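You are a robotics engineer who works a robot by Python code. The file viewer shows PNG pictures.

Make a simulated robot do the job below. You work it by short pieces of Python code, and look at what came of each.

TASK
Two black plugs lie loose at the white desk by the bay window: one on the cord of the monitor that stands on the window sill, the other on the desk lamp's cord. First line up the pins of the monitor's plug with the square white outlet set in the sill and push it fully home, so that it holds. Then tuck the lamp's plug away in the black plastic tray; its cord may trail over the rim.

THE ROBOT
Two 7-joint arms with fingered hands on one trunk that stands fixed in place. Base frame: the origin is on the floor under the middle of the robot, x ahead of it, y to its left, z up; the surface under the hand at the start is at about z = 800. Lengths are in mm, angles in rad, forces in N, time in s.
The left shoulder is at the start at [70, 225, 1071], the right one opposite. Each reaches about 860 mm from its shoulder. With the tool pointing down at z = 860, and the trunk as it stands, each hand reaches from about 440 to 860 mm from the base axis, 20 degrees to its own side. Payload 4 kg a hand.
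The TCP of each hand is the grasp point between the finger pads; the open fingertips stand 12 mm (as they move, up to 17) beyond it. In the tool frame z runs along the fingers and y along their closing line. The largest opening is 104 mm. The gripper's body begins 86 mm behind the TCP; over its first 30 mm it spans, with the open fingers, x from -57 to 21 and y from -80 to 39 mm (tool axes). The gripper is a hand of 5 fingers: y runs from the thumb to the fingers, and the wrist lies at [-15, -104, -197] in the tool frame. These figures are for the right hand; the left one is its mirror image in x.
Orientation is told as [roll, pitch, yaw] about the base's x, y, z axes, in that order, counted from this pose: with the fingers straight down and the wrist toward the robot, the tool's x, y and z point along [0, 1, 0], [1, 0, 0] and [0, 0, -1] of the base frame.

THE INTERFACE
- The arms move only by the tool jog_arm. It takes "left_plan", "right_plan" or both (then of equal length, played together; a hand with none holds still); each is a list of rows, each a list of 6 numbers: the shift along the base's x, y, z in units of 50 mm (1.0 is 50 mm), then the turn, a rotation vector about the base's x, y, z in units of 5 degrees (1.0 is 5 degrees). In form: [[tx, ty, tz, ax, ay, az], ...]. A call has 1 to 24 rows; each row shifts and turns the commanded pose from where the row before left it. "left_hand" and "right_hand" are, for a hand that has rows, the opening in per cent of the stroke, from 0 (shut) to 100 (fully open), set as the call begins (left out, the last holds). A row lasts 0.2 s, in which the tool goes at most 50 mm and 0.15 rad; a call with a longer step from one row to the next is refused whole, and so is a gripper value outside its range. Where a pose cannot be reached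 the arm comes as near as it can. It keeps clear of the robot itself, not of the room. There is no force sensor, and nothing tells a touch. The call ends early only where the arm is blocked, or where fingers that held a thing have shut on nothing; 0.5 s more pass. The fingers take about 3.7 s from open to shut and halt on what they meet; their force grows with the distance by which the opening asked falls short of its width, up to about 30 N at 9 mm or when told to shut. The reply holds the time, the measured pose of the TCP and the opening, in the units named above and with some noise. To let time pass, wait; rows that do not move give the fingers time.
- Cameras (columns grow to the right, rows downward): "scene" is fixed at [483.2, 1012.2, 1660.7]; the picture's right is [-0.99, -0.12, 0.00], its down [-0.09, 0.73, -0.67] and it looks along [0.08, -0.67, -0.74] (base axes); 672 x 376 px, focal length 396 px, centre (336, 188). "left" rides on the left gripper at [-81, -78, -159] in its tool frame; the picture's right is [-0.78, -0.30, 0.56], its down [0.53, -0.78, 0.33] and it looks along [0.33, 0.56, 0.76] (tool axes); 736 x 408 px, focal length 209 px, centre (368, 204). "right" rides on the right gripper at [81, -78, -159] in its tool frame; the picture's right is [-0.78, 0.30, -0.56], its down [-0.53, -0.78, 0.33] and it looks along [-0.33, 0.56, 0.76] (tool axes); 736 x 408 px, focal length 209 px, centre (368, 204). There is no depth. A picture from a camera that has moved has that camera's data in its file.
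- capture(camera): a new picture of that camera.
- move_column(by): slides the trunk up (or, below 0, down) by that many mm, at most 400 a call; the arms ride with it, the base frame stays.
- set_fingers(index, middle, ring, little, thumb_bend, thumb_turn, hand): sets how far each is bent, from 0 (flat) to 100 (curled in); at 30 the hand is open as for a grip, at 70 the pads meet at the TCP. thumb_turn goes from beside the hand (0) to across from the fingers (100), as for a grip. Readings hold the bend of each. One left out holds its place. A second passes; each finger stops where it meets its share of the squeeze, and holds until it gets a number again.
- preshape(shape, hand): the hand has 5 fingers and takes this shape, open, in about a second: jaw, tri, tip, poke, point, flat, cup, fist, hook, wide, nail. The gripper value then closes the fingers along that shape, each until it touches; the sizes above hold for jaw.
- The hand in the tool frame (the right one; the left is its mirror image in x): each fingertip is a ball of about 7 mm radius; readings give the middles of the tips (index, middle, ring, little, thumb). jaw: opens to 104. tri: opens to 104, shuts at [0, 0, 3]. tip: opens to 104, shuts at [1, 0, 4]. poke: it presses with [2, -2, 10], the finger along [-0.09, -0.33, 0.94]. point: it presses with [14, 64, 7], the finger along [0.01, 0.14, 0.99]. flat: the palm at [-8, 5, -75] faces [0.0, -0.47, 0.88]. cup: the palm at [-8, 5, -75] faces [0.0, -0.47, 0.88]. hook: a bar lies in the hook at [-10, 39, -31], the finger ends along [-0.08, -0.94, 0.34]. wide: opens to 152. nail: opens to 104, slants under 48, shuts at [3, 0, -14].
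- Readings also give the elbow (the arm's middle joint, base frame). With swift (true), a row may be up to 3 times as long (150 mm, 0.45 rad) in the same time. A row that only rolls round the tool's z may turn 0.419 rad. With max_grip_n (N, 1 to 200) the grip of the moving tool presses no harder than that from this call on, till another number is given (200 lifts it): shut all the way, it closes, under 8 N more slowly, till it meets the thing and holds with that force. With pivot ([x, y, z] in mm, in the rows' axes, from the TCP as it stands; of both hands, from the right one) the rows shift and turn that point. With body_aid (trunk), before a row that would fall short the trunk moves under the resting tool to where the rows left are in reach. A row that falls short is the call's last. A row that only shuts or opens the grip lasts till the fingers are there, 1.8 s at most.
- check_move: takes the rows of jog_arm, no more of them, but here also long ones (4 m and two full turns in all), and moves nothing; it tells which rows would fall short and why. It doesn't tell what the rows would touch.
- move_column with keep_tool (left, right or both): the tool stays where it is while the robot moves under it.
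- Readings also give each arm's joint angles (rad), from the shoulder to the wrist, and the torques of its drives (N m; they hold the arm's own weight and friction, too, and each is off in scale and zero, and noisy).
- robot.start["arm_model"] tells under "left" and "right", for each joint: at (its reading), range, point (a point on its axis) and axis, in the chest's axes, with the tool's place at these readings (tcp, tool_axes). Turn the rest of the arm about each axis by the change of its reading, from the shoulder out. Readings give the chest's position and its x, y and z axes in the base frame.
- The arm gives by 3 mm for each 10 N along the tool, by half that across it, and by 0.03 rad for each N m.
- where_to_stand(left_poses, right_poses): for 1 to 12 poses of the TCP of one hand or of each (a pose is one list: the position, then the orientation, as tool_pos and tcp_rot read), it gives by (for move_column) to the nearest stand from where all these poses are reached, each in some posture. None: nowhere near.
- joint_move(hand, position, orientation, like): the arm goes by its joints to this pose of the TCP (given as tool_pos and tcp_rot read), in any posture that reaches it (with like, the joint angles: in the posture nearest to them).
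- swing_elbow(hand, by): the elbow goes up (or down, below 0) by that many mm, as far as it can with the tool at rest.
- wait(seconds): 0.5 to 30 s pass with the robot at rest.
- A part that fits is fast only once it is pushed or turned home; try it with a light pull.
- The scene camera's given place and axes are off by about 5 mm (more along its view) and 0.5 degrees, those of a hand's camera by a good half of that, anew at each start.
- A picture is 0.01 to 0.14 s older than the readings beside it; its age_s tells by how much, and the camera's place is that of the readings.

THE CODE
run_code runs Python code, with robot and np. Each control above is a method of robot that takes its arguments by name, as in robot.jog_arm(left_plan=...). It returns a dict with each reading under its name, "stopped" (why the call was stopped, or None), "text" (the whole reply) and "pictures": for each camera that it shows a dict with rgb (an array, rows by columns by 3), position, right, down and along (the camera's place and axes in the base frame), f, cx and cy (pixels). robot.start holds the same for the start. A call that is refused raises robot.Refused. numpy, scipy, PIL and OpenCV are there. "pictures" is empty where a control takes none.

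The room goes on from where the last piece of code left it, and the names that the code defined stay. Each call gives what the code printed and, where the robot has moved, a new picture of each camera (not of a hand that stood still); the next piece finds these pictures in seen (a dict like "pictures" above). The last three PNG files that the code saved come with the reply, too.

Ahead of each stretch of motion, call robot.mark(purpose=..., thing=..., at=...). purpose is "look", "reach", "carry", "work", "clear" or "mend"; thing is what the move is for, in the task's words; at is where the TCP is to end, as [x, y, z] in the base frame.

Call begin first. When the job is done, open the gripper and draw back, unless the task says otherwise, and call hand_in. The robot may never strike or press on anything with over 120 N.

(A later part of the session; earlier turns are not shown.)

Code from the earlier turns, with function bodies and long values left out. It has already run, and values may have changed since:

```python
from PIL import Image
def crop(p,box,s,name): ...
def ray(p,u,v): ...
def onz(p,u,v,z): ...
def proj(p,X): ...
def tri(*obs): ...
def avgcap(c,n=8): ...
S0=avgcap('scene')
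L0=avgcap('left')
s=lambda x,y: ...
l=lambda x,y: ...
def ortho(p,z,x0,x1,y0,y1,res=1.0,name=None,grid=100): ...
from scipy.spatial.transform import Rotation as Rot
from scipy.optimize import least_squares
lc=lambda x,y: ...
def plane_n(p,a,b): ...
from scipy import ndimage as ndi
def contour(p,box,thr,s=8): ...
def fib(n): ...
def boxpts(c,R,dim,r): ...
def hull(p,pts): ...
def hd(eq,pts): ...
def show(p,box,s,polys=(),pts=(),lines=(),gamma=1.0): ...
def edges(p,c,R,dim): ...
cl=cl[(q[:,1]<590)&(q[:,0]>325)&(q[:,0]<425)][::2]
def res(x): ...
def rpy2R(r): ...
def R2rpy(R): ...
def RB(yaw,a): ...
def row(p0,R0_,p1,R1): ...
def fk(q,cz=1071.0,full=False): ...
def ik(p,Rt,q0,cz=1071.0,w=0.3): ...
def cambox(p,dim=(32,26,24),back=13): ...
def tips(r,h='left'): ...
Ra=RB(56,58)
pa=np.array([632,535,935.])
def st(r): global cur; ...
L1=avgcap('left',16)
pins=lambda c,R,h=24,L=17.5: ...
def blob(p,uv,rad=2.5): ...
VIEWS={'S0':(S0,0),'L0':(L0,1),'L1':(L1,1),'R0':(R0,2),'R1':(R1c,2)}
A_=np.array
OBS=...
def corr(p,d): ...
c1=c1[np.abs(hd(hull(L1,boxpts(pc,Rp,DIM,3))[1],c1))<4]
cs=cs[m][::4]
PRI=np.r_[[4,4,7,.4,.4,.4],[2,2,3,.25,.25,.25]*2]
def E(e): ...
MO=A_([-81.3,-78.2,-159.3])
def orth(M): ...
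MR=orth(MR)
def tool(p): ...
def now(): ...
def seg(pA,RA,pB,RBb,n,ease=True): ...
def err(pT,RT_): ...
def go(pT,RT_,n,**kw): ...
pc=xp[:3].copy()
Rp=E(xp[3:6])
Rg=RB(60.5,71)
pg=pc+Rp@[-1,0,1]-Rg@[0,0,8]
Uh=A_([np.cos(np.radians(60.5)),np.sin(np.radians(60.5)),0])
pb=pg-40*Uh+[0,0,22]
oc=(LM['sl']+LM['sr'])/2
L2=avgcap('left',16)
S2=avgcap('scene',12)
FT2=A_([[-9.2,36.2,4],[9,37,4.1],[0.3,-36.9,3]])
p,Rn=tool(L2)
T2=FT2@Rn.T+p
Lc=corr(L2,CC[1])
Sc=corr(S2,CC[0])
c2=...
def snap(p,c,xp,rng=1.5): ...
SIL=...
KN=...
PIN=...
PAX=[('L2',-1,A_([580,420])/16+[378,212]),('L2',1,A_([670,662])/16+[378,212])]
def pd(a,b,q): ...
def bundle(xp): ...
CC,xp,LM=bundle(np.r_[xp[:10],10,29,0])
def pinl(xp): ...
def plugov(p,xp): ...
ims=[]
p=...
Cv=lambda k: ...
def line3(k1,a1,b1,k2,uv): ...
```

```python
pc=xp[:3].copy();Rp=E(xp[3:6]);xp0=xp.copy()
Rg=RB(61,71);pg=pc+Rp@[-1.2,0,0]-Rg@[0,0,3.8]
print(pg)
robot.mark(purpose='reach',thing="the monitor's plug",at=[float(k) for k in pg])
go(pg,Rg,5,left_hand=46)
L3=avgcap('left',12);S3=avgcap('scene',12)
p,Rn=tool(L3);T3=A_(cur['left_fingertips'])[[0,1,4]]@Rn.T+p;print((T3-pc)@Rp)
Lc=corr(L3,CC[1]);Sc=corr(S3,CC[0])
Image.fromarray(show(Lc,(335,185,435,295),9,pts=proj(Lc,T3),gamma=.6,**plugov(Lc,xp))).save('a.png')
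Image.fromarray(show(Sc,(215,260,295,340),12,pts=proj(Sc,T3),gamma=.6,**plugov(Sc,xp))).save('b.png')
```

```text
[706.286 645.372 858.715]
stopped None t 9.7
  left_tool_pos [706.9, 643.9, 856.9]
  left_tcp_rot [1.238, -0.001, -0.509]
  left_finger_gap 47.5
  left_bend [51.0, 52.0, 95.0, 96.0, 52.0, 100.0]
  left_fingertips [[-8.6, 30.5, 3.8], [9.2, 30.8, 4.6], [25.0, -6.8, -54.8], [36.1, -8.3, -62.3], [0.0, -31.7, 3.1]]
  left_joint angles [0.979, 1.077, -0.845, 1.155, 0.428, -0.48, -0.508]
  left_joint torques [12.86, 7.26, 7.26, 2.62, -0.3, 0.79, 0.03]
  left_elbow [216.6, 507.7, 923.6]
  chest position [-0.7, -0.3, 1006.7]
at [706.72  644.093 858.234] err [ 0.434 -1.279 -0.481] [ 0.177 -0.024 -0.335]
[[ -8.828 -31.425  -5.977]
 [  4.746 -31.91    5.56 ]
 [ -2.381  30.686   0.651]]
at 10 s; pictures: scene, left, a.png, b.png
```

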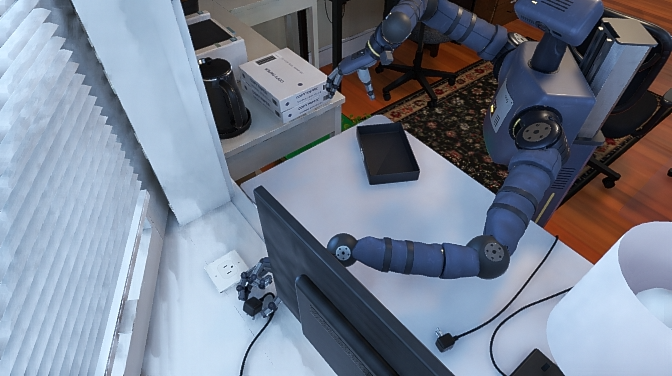

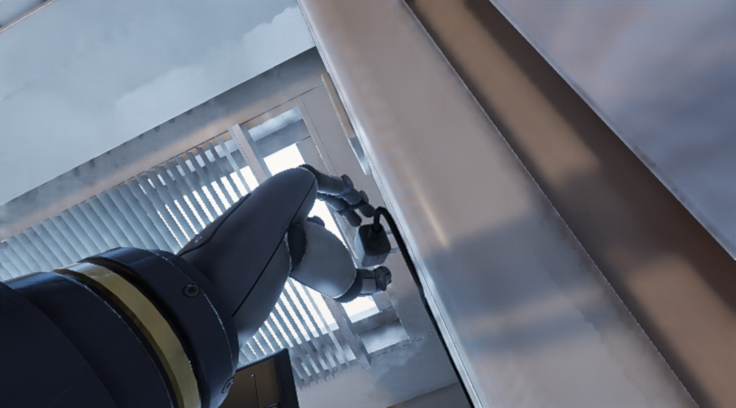

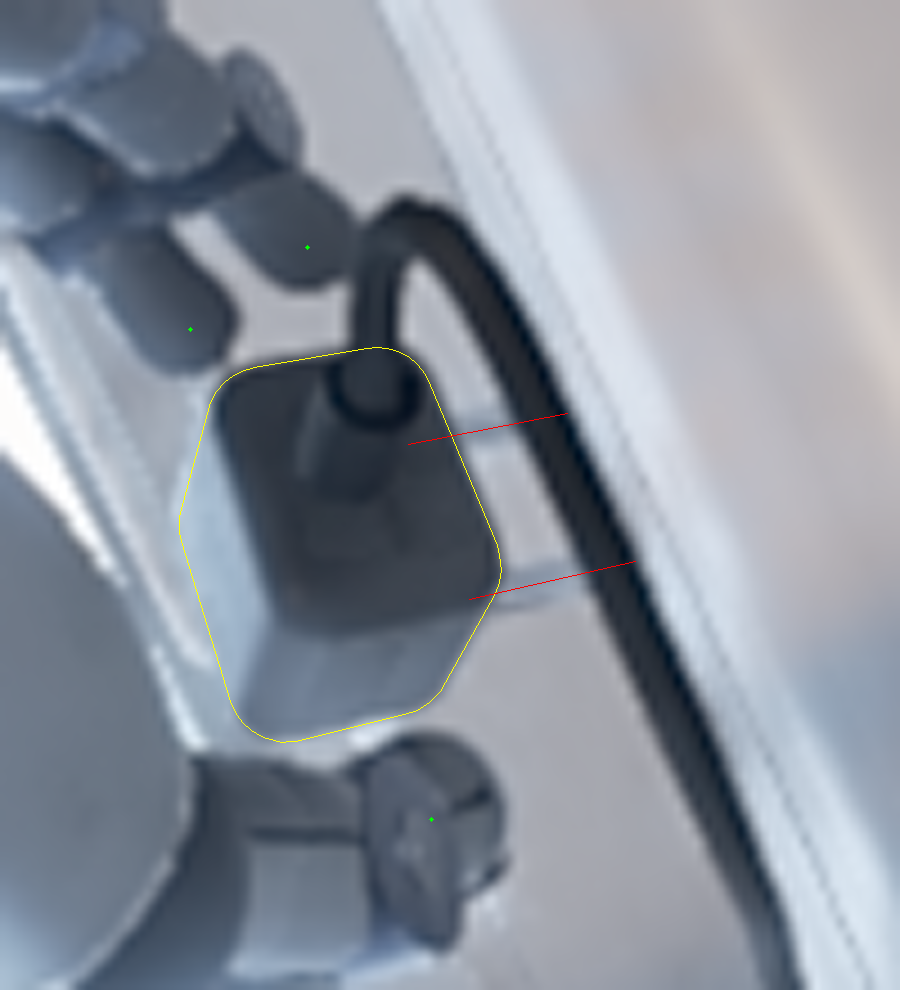

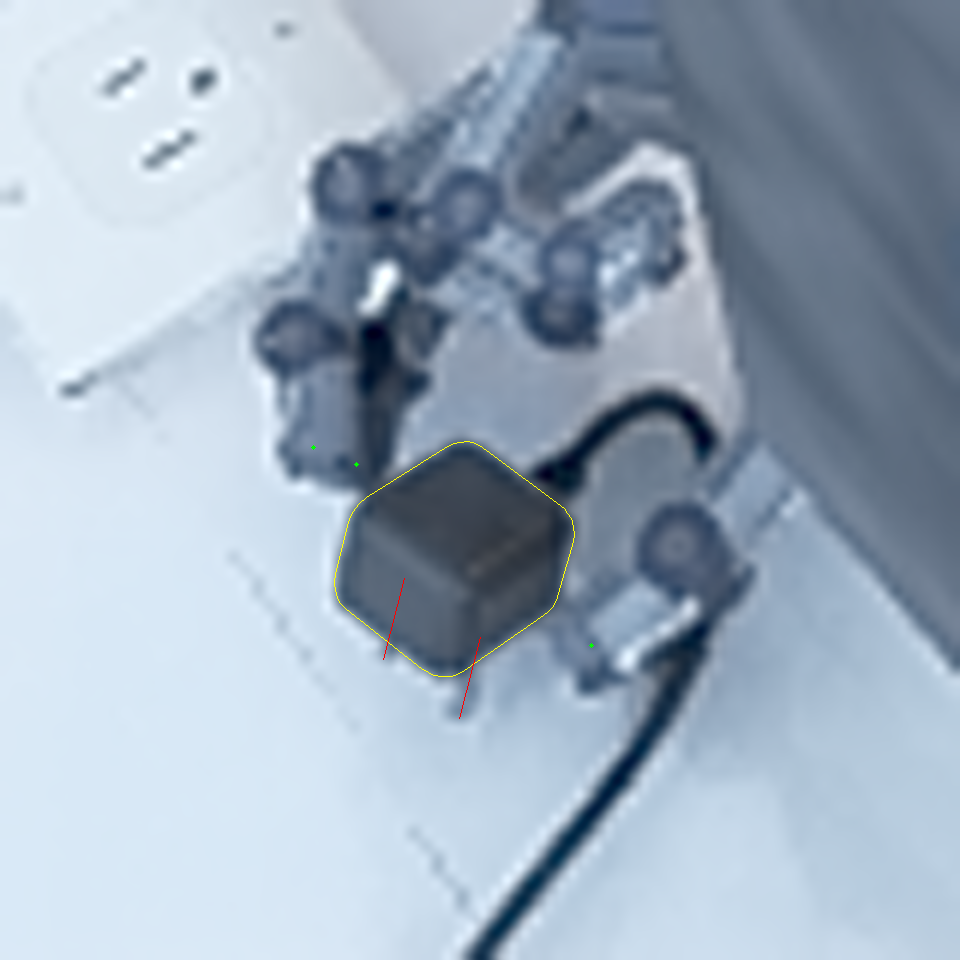

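```python
r=robot.jog_arm(left_plan=[[0,0.012,0,0,0,0]]+[[0]*6]*4,left_hand=0);st(r);err(pg,Rg)
L4=avgcap('left',12);S4=avgcap('scene',12)
p,Rn=tool(L4);T4=A_(cur['left_fingertips'])[[0,1,4]]@Rn.T+p;print((T4-pc)@Rp)
Lc=corr(L4,CC[1]);Sc=corr(S4,CC[0])
Image.fromarray(show(Lc,(335,185,435,295),9,pts=proj(Lc,T4),gamma=.6,**plugov(Lc,xp))).save('a.png')
Image.fromarray(show(Sc,(215,260,295,340),12,pts=proj(Sc,T4),gamma=.6,**plugov(Sc,xp))).save('b.png')
```

```text
stopped None t 11.9
  left_tool_pos [706.9, 643.9, 856.7]
  left_tcp_rot [1.24, -0.001, -0.509]
  left_finger_gap 22.4
  left_bend [60.0, 61.0, 100.0, 100.0, 59.0, 100.0]
  left_fingertips [[-9.9, 18.8, 4.0], [9.2, 20.2, 4.6], [25.4, -6.8, -64.0], [35.0, -7.5, -69.7], [0.5, -21.0, 3.6]]
  left_joint angles [0.979, 1.077, -0.845, 1.155, 0.426, -0.478, -0.508]
  left_joint torques [12.31, 6.98, 6.87, 2.14, -0.24, 0.65, 0.01]
  left_elbow [216.6, 507.7, 923.6]
  chest position [-0.7, -0.5, 1006.7]
at [706.686 644.211 858.054] err [ 0.401 -1.161 -0.661] [ 0.203 -0.049 -0.324]
[[ -9.523 -19.628  -7.161]
 [  4.848 -21.221   5.412]
 [ -1.794  20.068   0.383]]
at 12 s; pictures: scene, left, a.png, b.png
```

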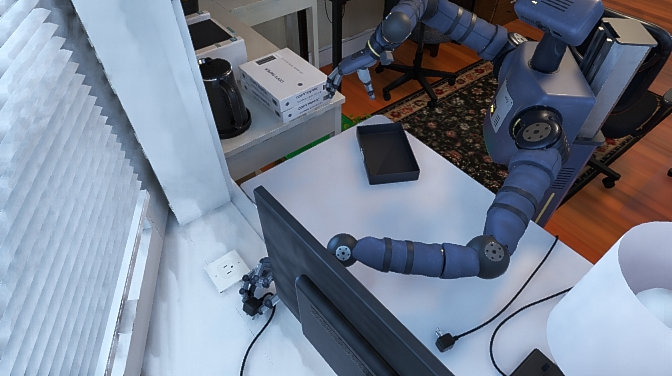

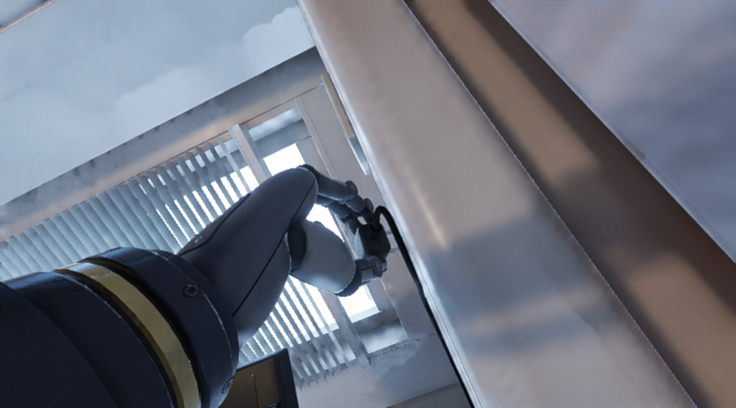

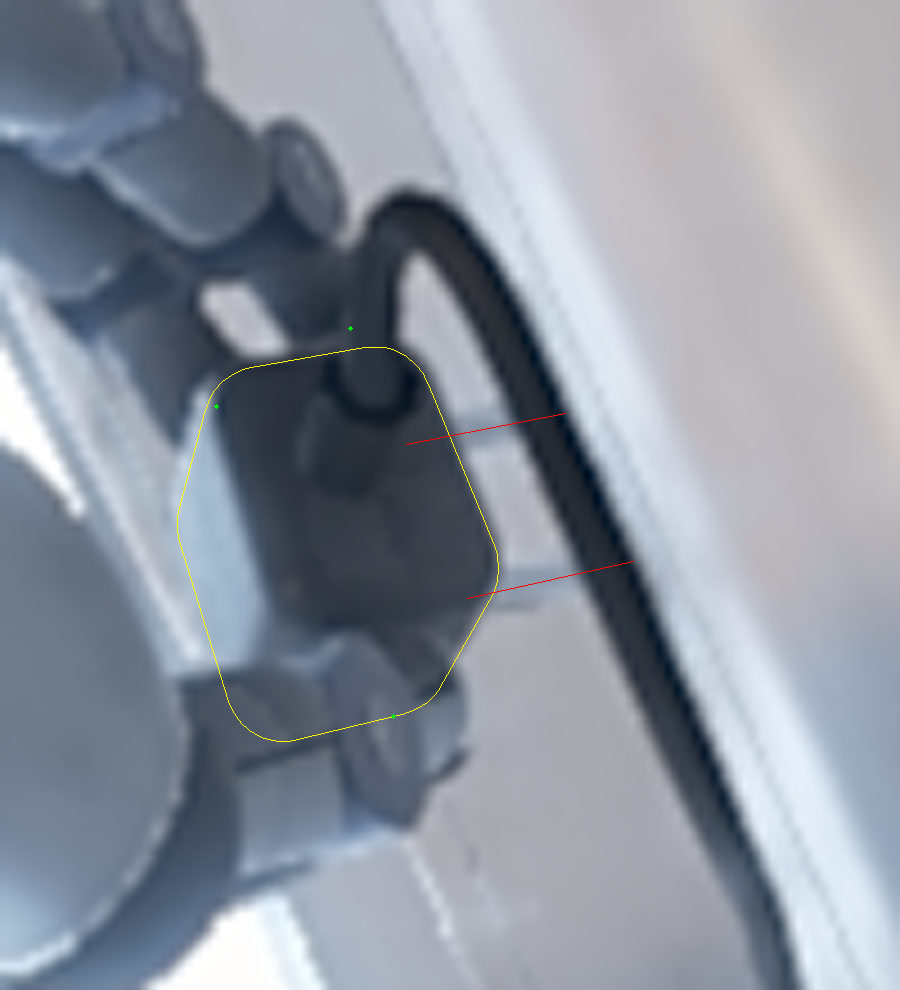

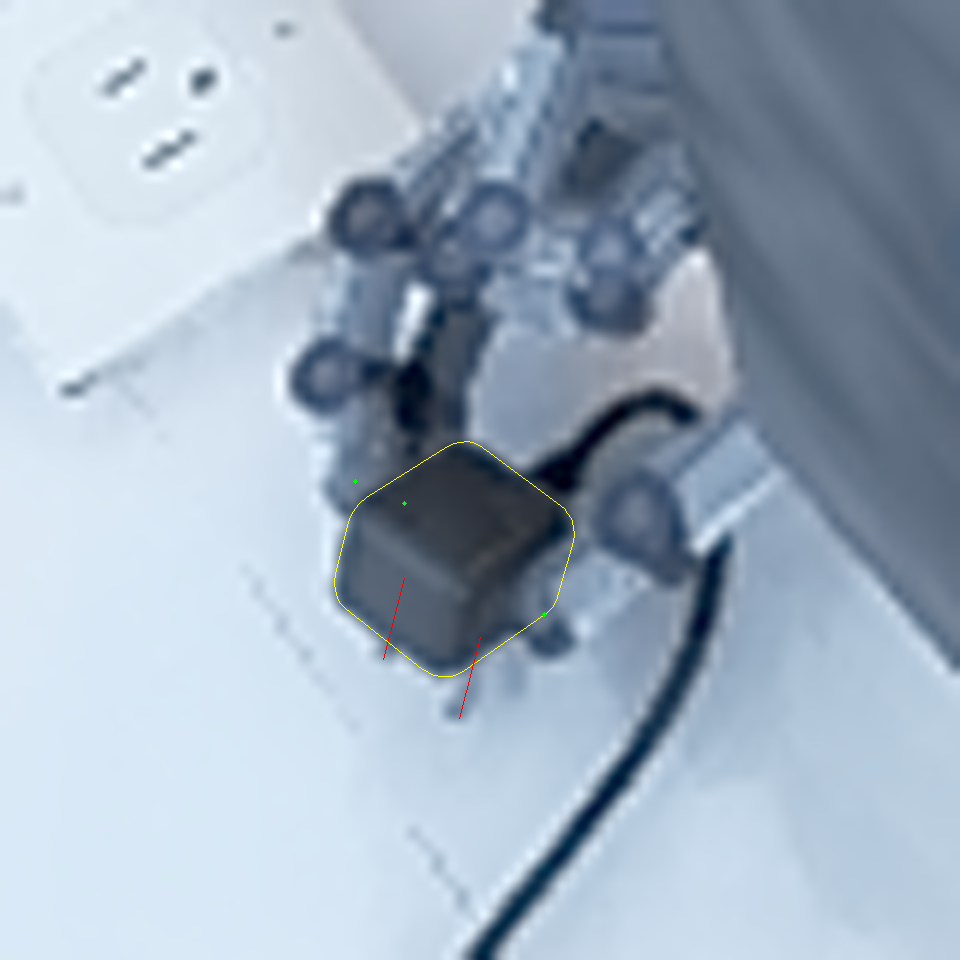

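```python
p,Rn=now();Hc=(pc-p)@Rn;HR=Rn.T@Rp;Htip=Hc+HR@[xp[12],0,-xp[11]]
print(Hc,Htip,HR)
oc=(LM['sl']+LM['sr'])/2;d=LM['sl']-LM['sr'];print(oc,np.degrees(np.arctan2(d[1],d[0]))-90)
Sc=Cv('S0');s1=onz(Sc,*blob(S0,(180+216/6,220+337/6),2),837);s2=onz(Sc,*blob(S0,(180+352/6,220+255/6),2),837);print(s1,s2,(s1+s2)/2,np.degrees(np.arctan2(*(s1-s2)[1::-1])))
a_=onz(Cv('L1'),374.6,54,830);b_=onz(Cv('L1'),569,407,830);print('sill line',np.degrees(np.arctan2(*(b_-a_)[1::-1]))-90)
def target(h,pitch,yaw=44.7,roll=0,off=(0,0)):
    Rt=E([roll,pitch,yaw])@HR.T;return oc+E([0,0,yaw])@[off[0],off[1],h]-Rt@Htip,Rt
for pit in (0,-1,-2,-3,-4,-5):
    p2,R2=target(12,pit);p3,_=target(-24,pit)
    dist=[np.linalg.norm(k+R2@[15,-104,-197]-[70,225,1006.7]) for k in (p2,p3)]
    print(pit,np.round(dist,1),robot.check_move(left_plan=[row(p,Rn,p2,R2),row(p2,R2,p3,R2)])['text'].split('\n')[0][:150])
```

```text
[ 1.752 -0.95   5.177] [-20.208  -0.816  28.194] [[ 0.732 -0.01   0.682]
 [-0.01  -1.    -0.004]
 [ 0.682 -0.004 -0.732]]
[798.038 558.502 838.429] 44.15979451430846
[818.851 577.939 837.   ] [776.941 535.704 837.   ] [797.896 556.822 837.   ] 45.22119798650848
sill line 45.32198356488638
0 [649.3 648.4] left hand would fall short: row 1, 2 (row 1: the arm is stretched; short by 8.0 mm and 0.035 rad; no clear posture reaches the last pose from here; it
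-1 [646.  645.3] left hand would fall short: row 1, 2 (row 1: the arm is stretched; short by 5.0 mm and 0.017 rad; no clear posture reaches the last pose from here; it
-2 [642.8 642.2] every row is in reach
-3 [639.6 639.1] every row is in reach
-4 [636.4 636.1] every row is in reach
-5 [633.4 633.2] every row is in reach
at 12 s; pictures: scene
```

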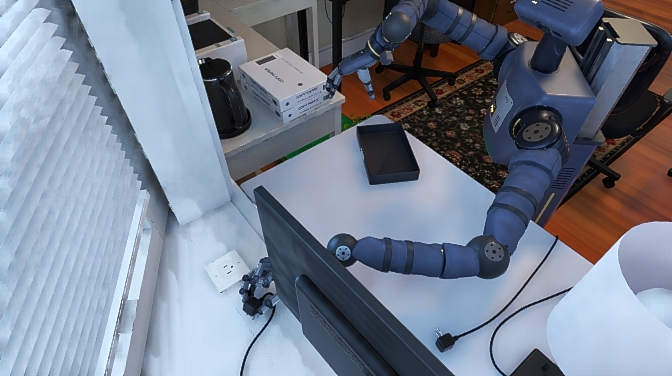

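```python
def rows_from(poses): return [[float(k) for k in row(*poses[i],*poses[i+1])] for i in range(len(poses)-1)]
def slerp(RA,RBb,s): return Rot.from_rotvec(Rot.from_matrix(RBb@RA.T).as_rotvec()*s).as_matrix()@RA
def bez(P,t):
    P=[A_(k,float) for k in P]
    while len(P)>1:P=[a*(1-t)+b*t for a,b in zip(P[:-1],P[1:])]
    return P[0]
sm=lambda t:3*t*t-2*t**3
YAW=45.1
p,Rn=now();p2,R2=target(11,-4,YAW);t0=p+Rn@Htip;t1=p2+R2@Htip
poses=[]
for t in np.linspace(0,1,13):
    s=0.4*t+0.6*sm(t);Rk=slerp(Rn,R2,sm(s));poses.append((bez([t0,t0+[3,-8,45],t1+[-15,15,20],t1],s)-Rk@Htip,Rk))
rows=rows_from(poses);print(np.abs(rows).max(0),robot.check_move(left_plan=rows)['text'].split('\n')[0])
robot.mark(purpose='carry',thing="the monitor's plug",at=[float(k) for k in p2])
r=robot.jog_arm(left_plan=rows);st(r);err(p2,R2)
def look(n=16):
    L=avgcap('left',n);S=avgcap('scene',n);p,Rn=tool(L)
    y=xp.copy();y[:3]=p+Rn@Hc;y[3:6]=Rot.from_matrix(Rn@HR).as_euler('xyz',degrees=True)
    print('plug',y[:6],'tip rel outlet',(p+Rn@Htip-oc)@E([0,0,YAW]))
    Lc=corr(L,CC[1]);Sc=corr(S,CC[0]);H=A_([LM[k] for k in ('g','sl','sr')])
    b=(355,200,430,280);Image.fromarray(np.hstack([show(Lc,b,11,pts=proj(Lc,H),gamma=.7,**plugov(Lc,y)),show(Lc,b,11,gamma=.9)])).save('a.png')
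    b=(203,235,258,290);Image.fromarray(np.hstack([show(Sc,b,15,pts=proj(Sc,H),gamma=.7,**plugov(Sc,y)),show(Sc,b,15,gamma=.7)])).save('b.png')
    return L,S,y
L5,S5,y5=look()
```

```text
[0.255 0.256 0.161 0.61  0.475 0.503] every row is in reach
stopped None t 14.6
  left_tool_pos [794.9, 554.6, 883.4]
  left_tcp_rot [0.823, 0.004, -0.787]
  left_finger_gap 21.9
  left_bend [60.0, 61.0, 100.0, 100.0, 59.0, 100.0]
  left_fingertips [[-9.9, 18.8, 4.0], [9.2, 20.2, 4.6], [24.7, -4.3, -66.4], [36.9, -6.0, -71.1], [0.5, -21.0, 3.6]]
  left_joint angles [1.466, 0.66, -0.867, 0.407, 1.351, -0.808, -1.552]
  left_joint torques [18.02, 0.76, 3.41, 5.12, 0.53, 1.01, 0.06]
  left_elbow [339.6, 416.7, 995.0]
  chest position [-0.6, -0.1, 1006.7]
at [792.999 553.648 882.618] err [-0.867  0.626 -0.817] [ 0.166 -0.223  0.436]
plug [795.85  557.855 880.394  -0.042  -4.274  45.539] tip rel outlet [-0.012  1.084 10.215]
at 15 s; pictures: scene, left, a.png, b.png
```

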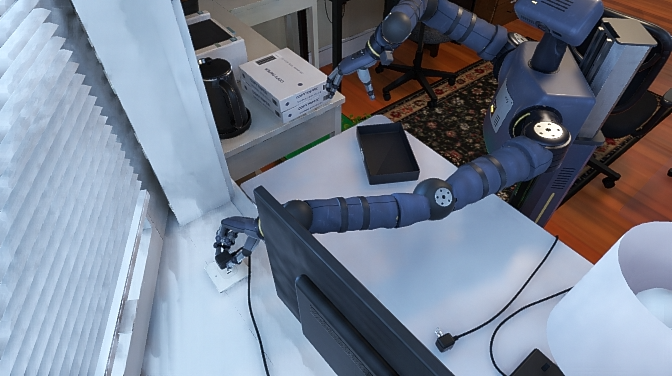

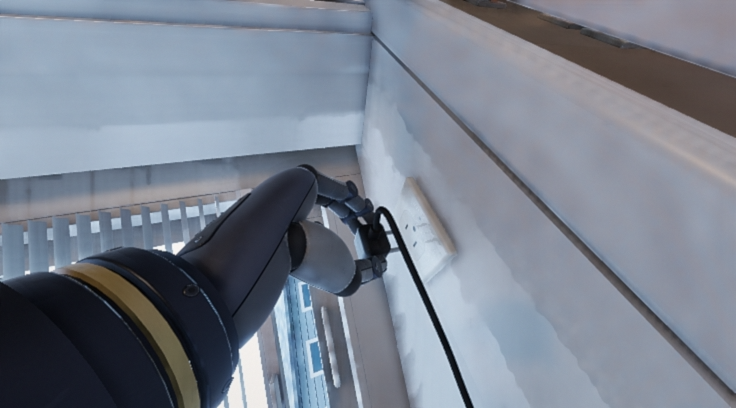

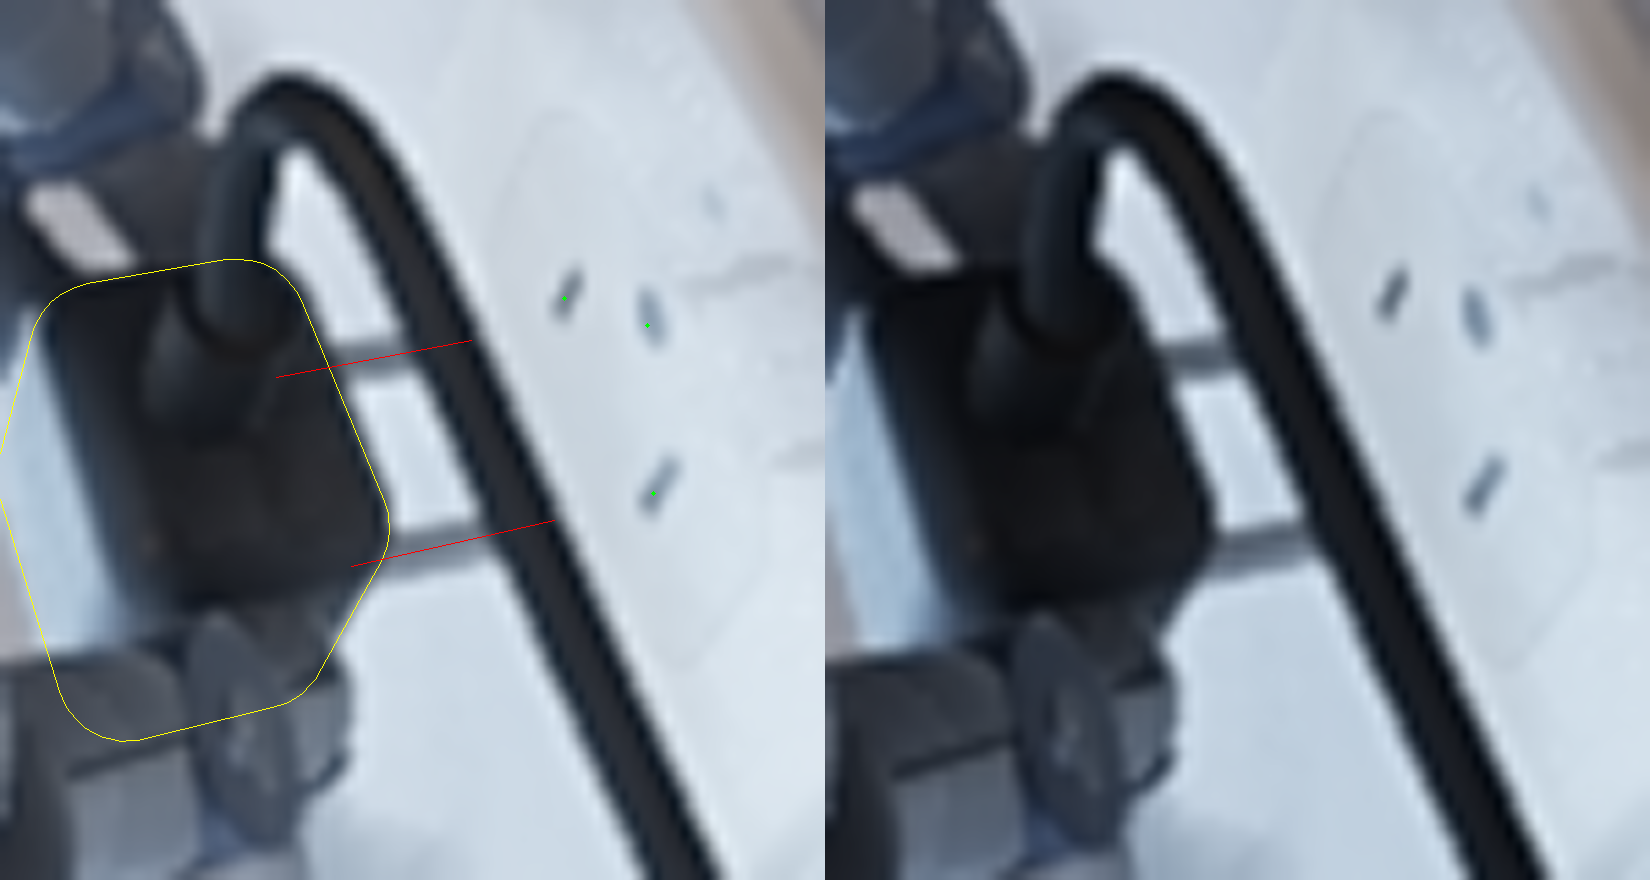

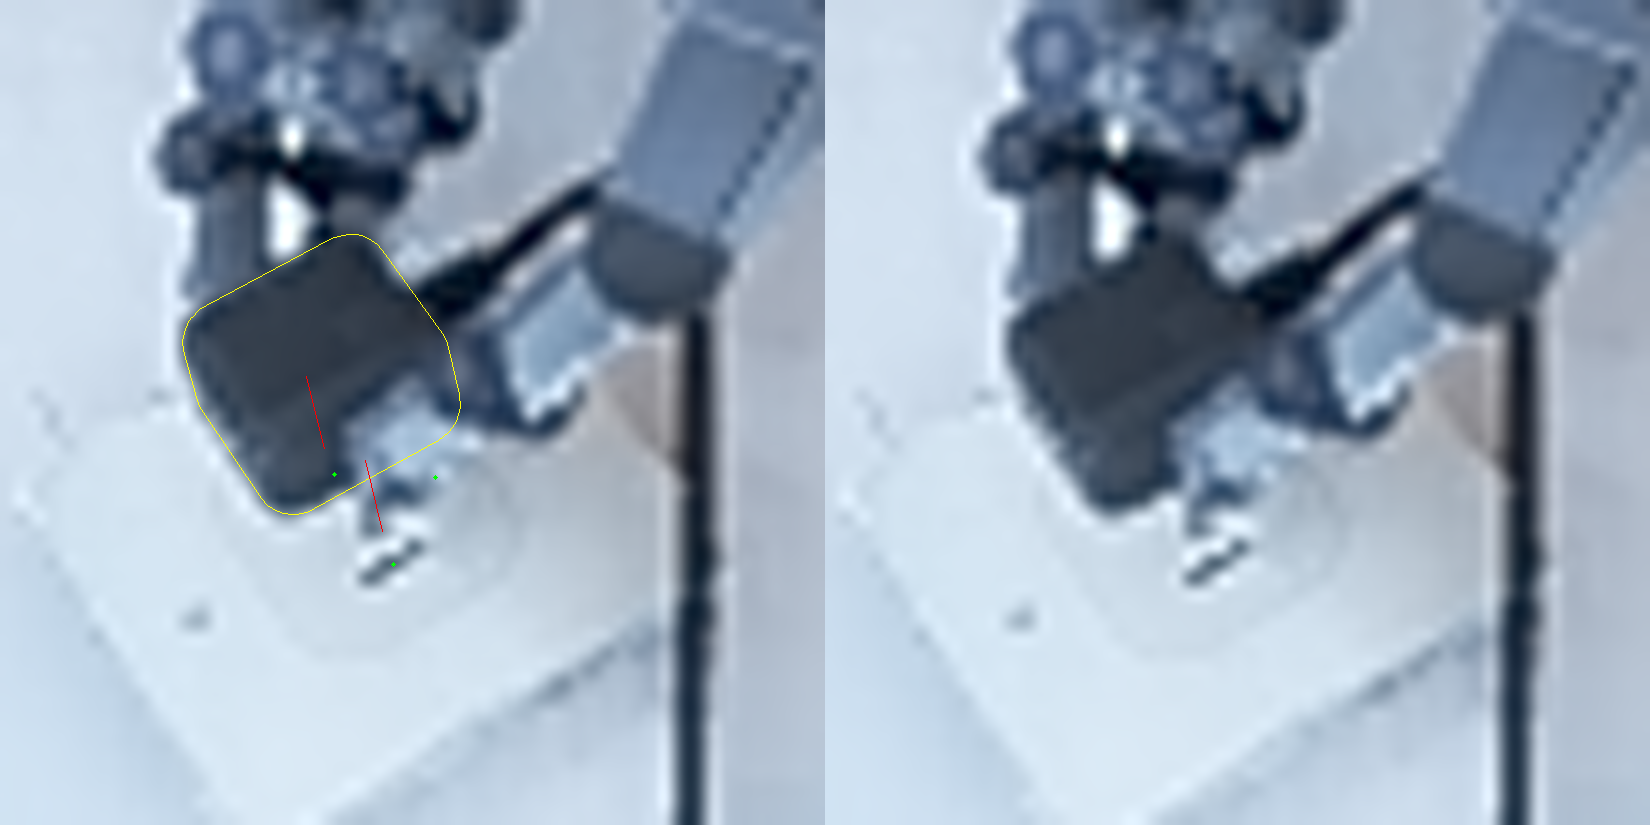

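```python
VIEWS['L5']=(L5,1)
for nm_,uv in (('g',(651,317)),('sr',(568,295)),('sl',(659,487))): OBS.append(('L5',nm_,blob(L5,A_(uv)/11+[355,200],3.6),.15))
OBS.append(('L5','c1',A_([372.5,34]),.8))
CC,xp,LM=bundle(xp)
pc=xp[:3].copy();Rp=E(xp[3:6]);p,Rn=tool(L4);Hc=(pc-p)@Rn;HR=Rn.T@Rp;Htip=Hc+HR@[xp[12],0,-xp[11]]
oc=(LM['sl']+LM['sr'])/2;d=LM['sl']-LM['sr'];print(oc,np.linalg.norm(d),np.degrees(np.arctan2(d[1],d[0]))-90)
def pinoff(L,ws=(19,20,21,22,23)):
    Lc=corr(L,CC[1]);p,Rn=tool(L);g=np.asarray(L['rgb'],float).mean(2);out=[]
    for s in (1,-1):
        o=[]
        for w in ws:
            vs=s*9.5+np.arange(-4,4.01,.1);P=p+(Hc+np.stack([0*vs+xp[12],vs,0*vs-w],1)@HR.T)@Rn.T
            uv=proj(Lc,P);v=ndi.map_coordinates(g,[uv[:,1]-.5,uv[:,0]-.5],order=3)
            bg=np.linspace(v[:5].mean(),v[-5:].mean(),len(v));k=bg-v;m=k>0.4*k.max();o.append(((vs[m].min()+vs[m].max())/2,np.ptp(vs[m])))
        out.append(o)
    return A_(out)
for L in (L3,L4,L5):print(pinoff(L).transpose(2,0,1))
p,Rn=tool(L5);print('tip rel',(p+Rn@Htip-oc)@E([0,0,YAW]),Rot.from_matrix(Rn@HR).as_euler('xyz',degrees=True))
a=ortho(Cv('L5'),oc[2],770,825,530,585,0.075,None,10);b=ortho(Cv('S0'),oc[2],770,825,530,585,0.075,None,10)
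Image.fromarray(np.hstack([a,b])).save('a.png')
```

```text
cost 21.836961165981243 185
[[-0.148 -1.579  8.728 -0.066 -0.105 -0.064]
 [ 1.294  0.998 -0.598  0.133 -0.205  0.408]
 [ 0.502 -0.112 -0.837 -0.072  0.325 -0.045]]
[[2.919 2.637 2.842 0.171 0.18  0.212]
 [0.561 0.629 0.873 0.069 0.075 0.137]
 [1.702 1.587 1.856 0.183 0.198 0.157]]
plug [708.07  649.188 858.598  -0.438 -28.176  61.247  32.584  30.966  24.426   6.011   9.407  31.785  -0.378] [0.792 0.572 0.61  0.73  1.285 1.113 0.813 0.589 0.738 0.958 0.186 0.454 0.666]
c1 [858.946 339.334 828.357] [1.214 0.693 0.854]
dk [859.32  257.53  804.034] [3.23  1.747 3.302]
g [788.683 549.387 838.672] [0.891 0.493 0.64 ]
mt [ 634.847  645.428 1247.48 ] [1.678 1.377 0.994]
sl [790.414 565.564 839.027] [0.88  0.503 0.641]
sr [804.582 550.992 838.749] [0.917 0.489 0.633]
t1 [540.776  -4.626 838.546] [1.925 3.2   4.398]
[797.498 558.278 838.888] 20.326598232895133 44.196672605003585
[[[ 9.9   9.75  9.6   8.8   8.8 ]
  [-9.45 -9.45 -9.35 -9.3  -9.55]]

 [[ 5.    4.7   4.6   3.2   3.2 ]
  [ 4.3   4.3   4.1   4.2   4.5 ]]]
[[[ 9.8   9.65  9.15  9.1   9.1 ]
  [-9.3  -9.4  -9.35 -9.4  -9.6 ]]

 [[ 5.2   4.1   2.7   2.4   3.  ]
  [ 4.6   4.8   4.7   4.4   4.6 ]]]
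[[[ 9.45  9.55  9.6   9.6   9.55]
  [-9.4  -9.45 -9.35 -9.25 -9.3 ]]

 [[ 4.3   4.3   4.4   4.6   4.3 ]
  [ 4.4   4.5   4.5   4.5   4.6 ]]]
tip rel [ 0.312  1.15  10.467] [-0.022 -4.217 45.505]
at 15 s; pictures: a.png
```

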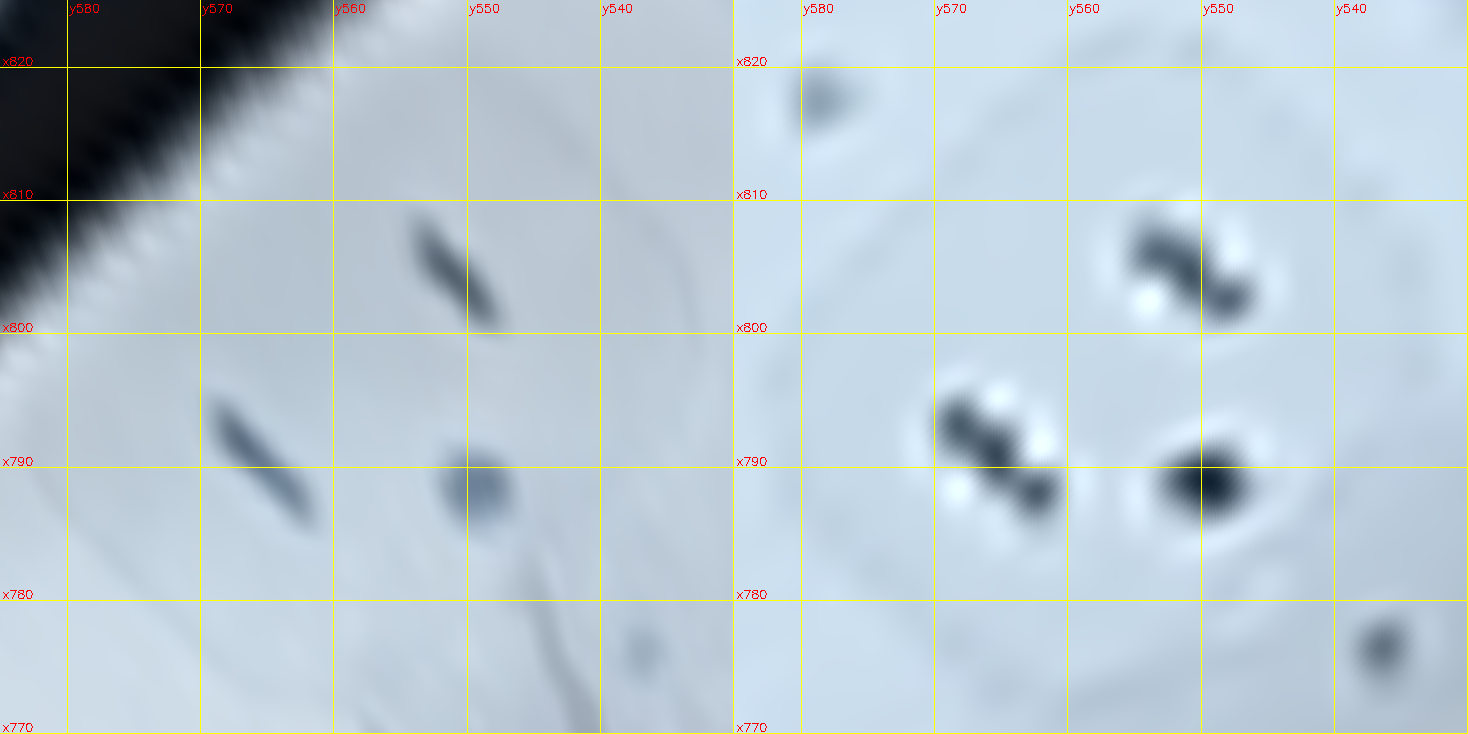

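```python
p3,R3=target(2.0,-2.9,YAW,off=(-0.3,0))
robot.mark(purpose='carry',thing="the monitor's plug",at=[float(k) for k in p3])
go(p3,R3,3)
L6,S6,y6=look()
```

```text
stopped None t 15.7
  left_tool_pos [796.0, 552.1, 875.0]
  left_tcp_rot [0.789, 0.006, -0.8]
  left_finger_gap 21.9
  left_bend [60.0, 61.0, 100.0, 100.0, 59.0, 100.0]
  left_fingertips [[-9.9, 18.8, 4.0], [9.4, 18.8, 4.2], [24.7, -4.3, -66.4], [36.9, -6.0, -71.1], [-0.8, -21.3, 2.9]]
  left_joint angles [1.527, 0.583, -0.834, 0.206, 1.393, -0.826, -1.695]
  left_joint torques [18.64, 0.48, 2.12, 5.56, 0.62, 0.79, 0.02]
  left_elbow [354.8, 391.8, 1005.2]
  chest position [-0.5, -0.7, 1006.7]
at [794.443 552.761 875.104] err [ 0.552 -0.204  0.806] [-0.307  0.459 -0.403]
plug [796.986 556.963 873.414   0.106  -2.358  44.693] tip rel outlet [-0.362 -0.513  2.753]
at 16 s; pictures: scene, left, a.png, b.png
```

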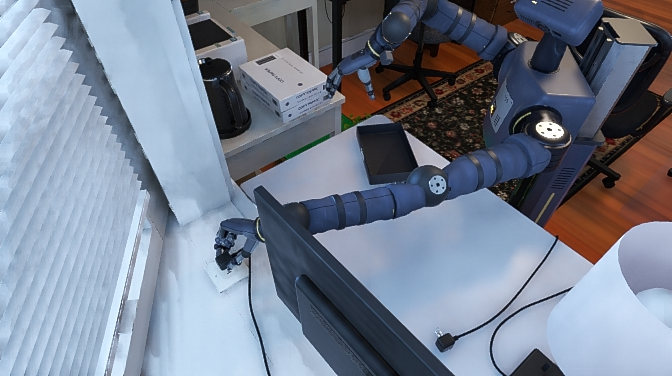

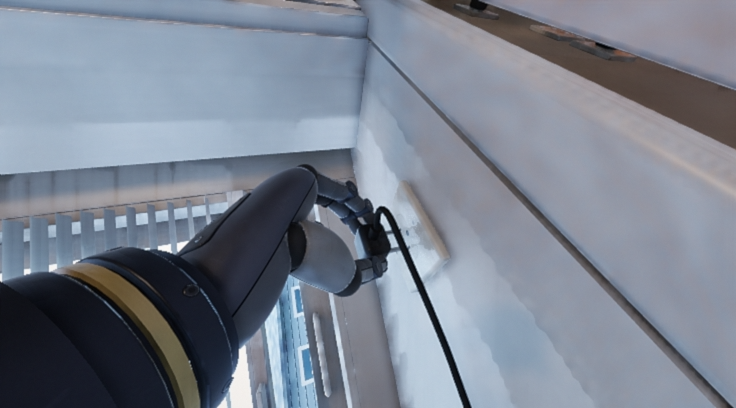

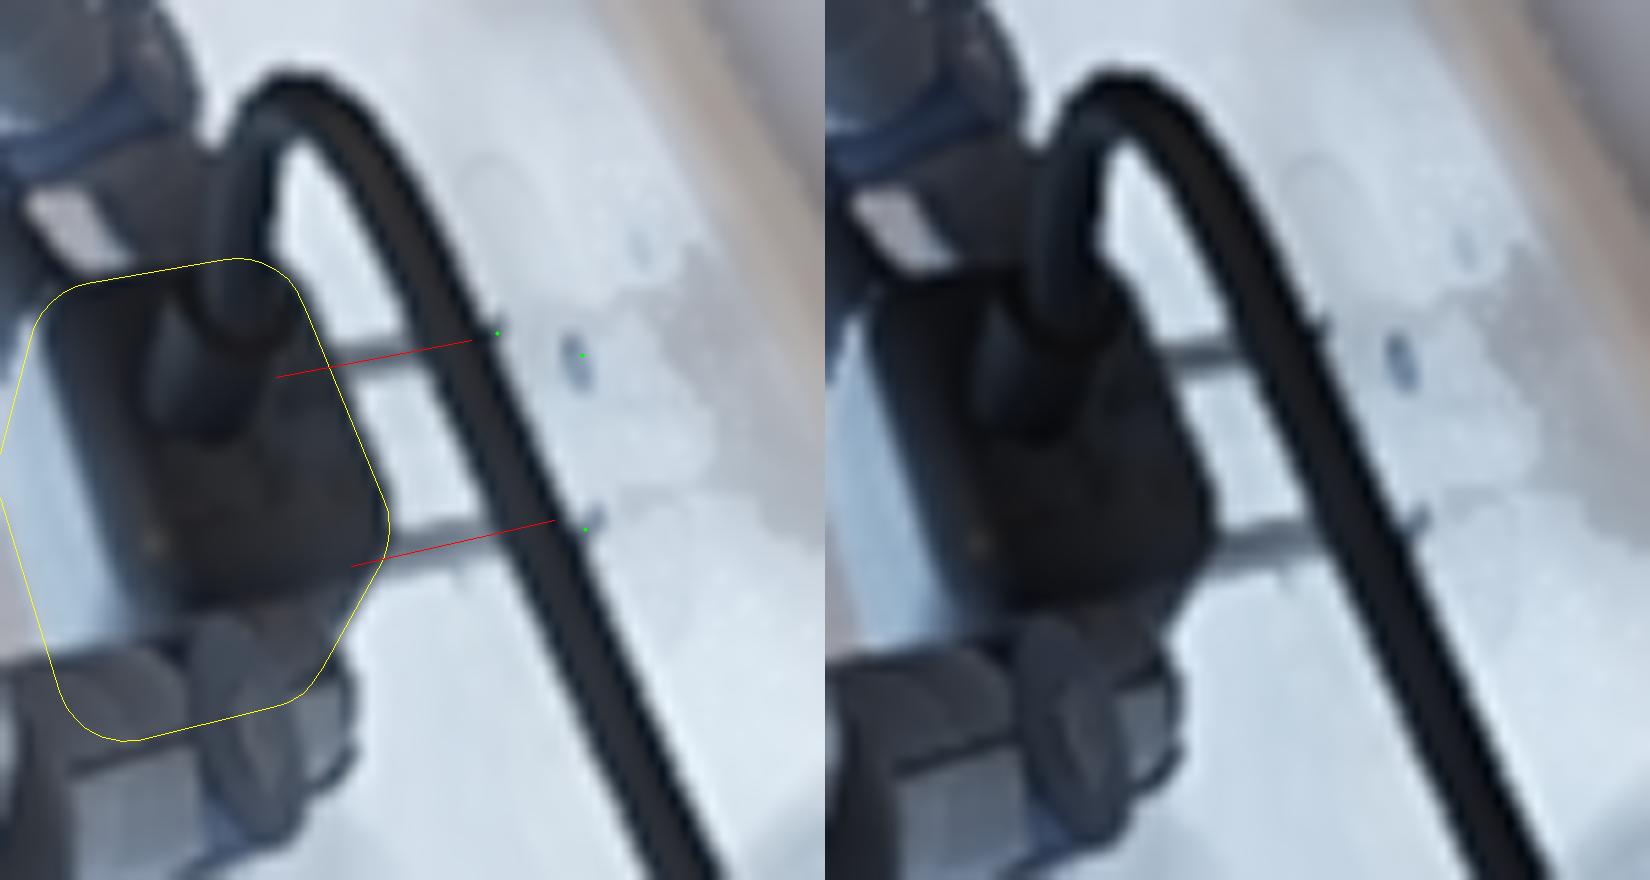

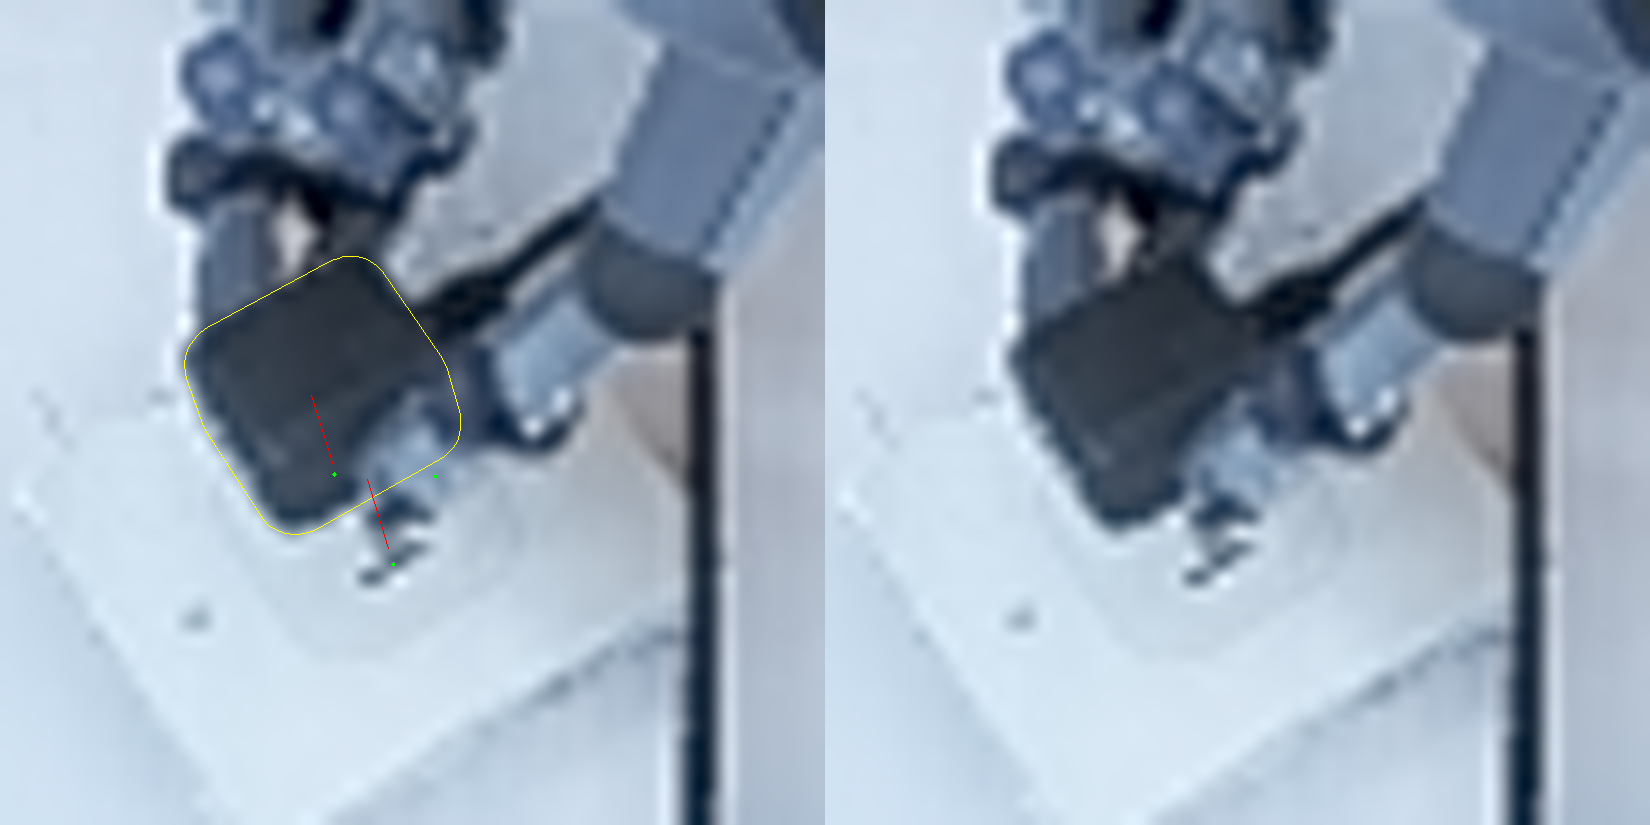

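```python
RO=E([0,0,YAW])
def visrel(L):
    Lc=corr(L,CC[1]);uv=blob(L,proj(Lc,LM['g']),3.6);o,d=ray(Lc,*uv);e=LM['g']-o;e-=d*(e@d)
    p,Rn=tool(L);print('shift',e@RO);return (p+e+Rn@Htip-oc)@RO
print(visrel(L5));rel=visrel(L6);print(rel)
def mv(steps,**kw):
    r=robot.jog_arm(left_plan=[[float(k) for k in RO@A_(s,float)/50]+[0,0,0] for s in steps],**kw);st(r);return r
robot.mark(purpose='work',thing="the monitor's plug into the outlet",at=[float(k) for k in target(-19.5,-2.4,YAW)[0]])
dv=-float(np.clip(rel[1],-1,0))*0.85
mv([(0,dv,-1),(0,0,-2),(0,0,-2.5),(0,0,-2.5)])
L7,S7,y7=look();print(visrel(L7))
```

```text
shift [0.049 0.071 0.026]
[ 0.361  1.221 10.493]
shift [-0.393 -0.079 -0.647]
[-0.755 -0.592  2.106]
stopped None t 16.8
  left_tool_pos [794.9, 553.9, 867.3]
  left_tcp_rot [0.789, 0.006, -0.799]
  left_finger_gap 21.9
  left_bend [60.0, 61.0, 100.0, 100.0, 59.0, 100.0]
  left_fingertips [[-9.9, 18.8, 4.0], [9.4, 18.8, 4.2], [24.7, -4.3, -66.4], [36.9, -6.0, -71.1], [-0.8, -21.3, 2.9]]
  left_joint angles [1.517, 0.579, -0.829, 0.194, 1.405, -0.813, -1.714]
  left_joint torques [17.67, 0.23, 2.25, 5.21, 0.54, 0.66, -0.01]
  left_elbow [354.6, 392.7, 1006.3]
  chest position [-0.9, -0.8, 1007.2]
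plug [797.835 557.436 865.9     0.018  -2.412  44.823] tip rel outlet [ 0.602 -0.828 -4.76 ]
shift [-1.332  0.32  -3.074]
[-0.73  -0.507 -7.835]
at 17 s; pictures: scene, left, a.png, b.png
```

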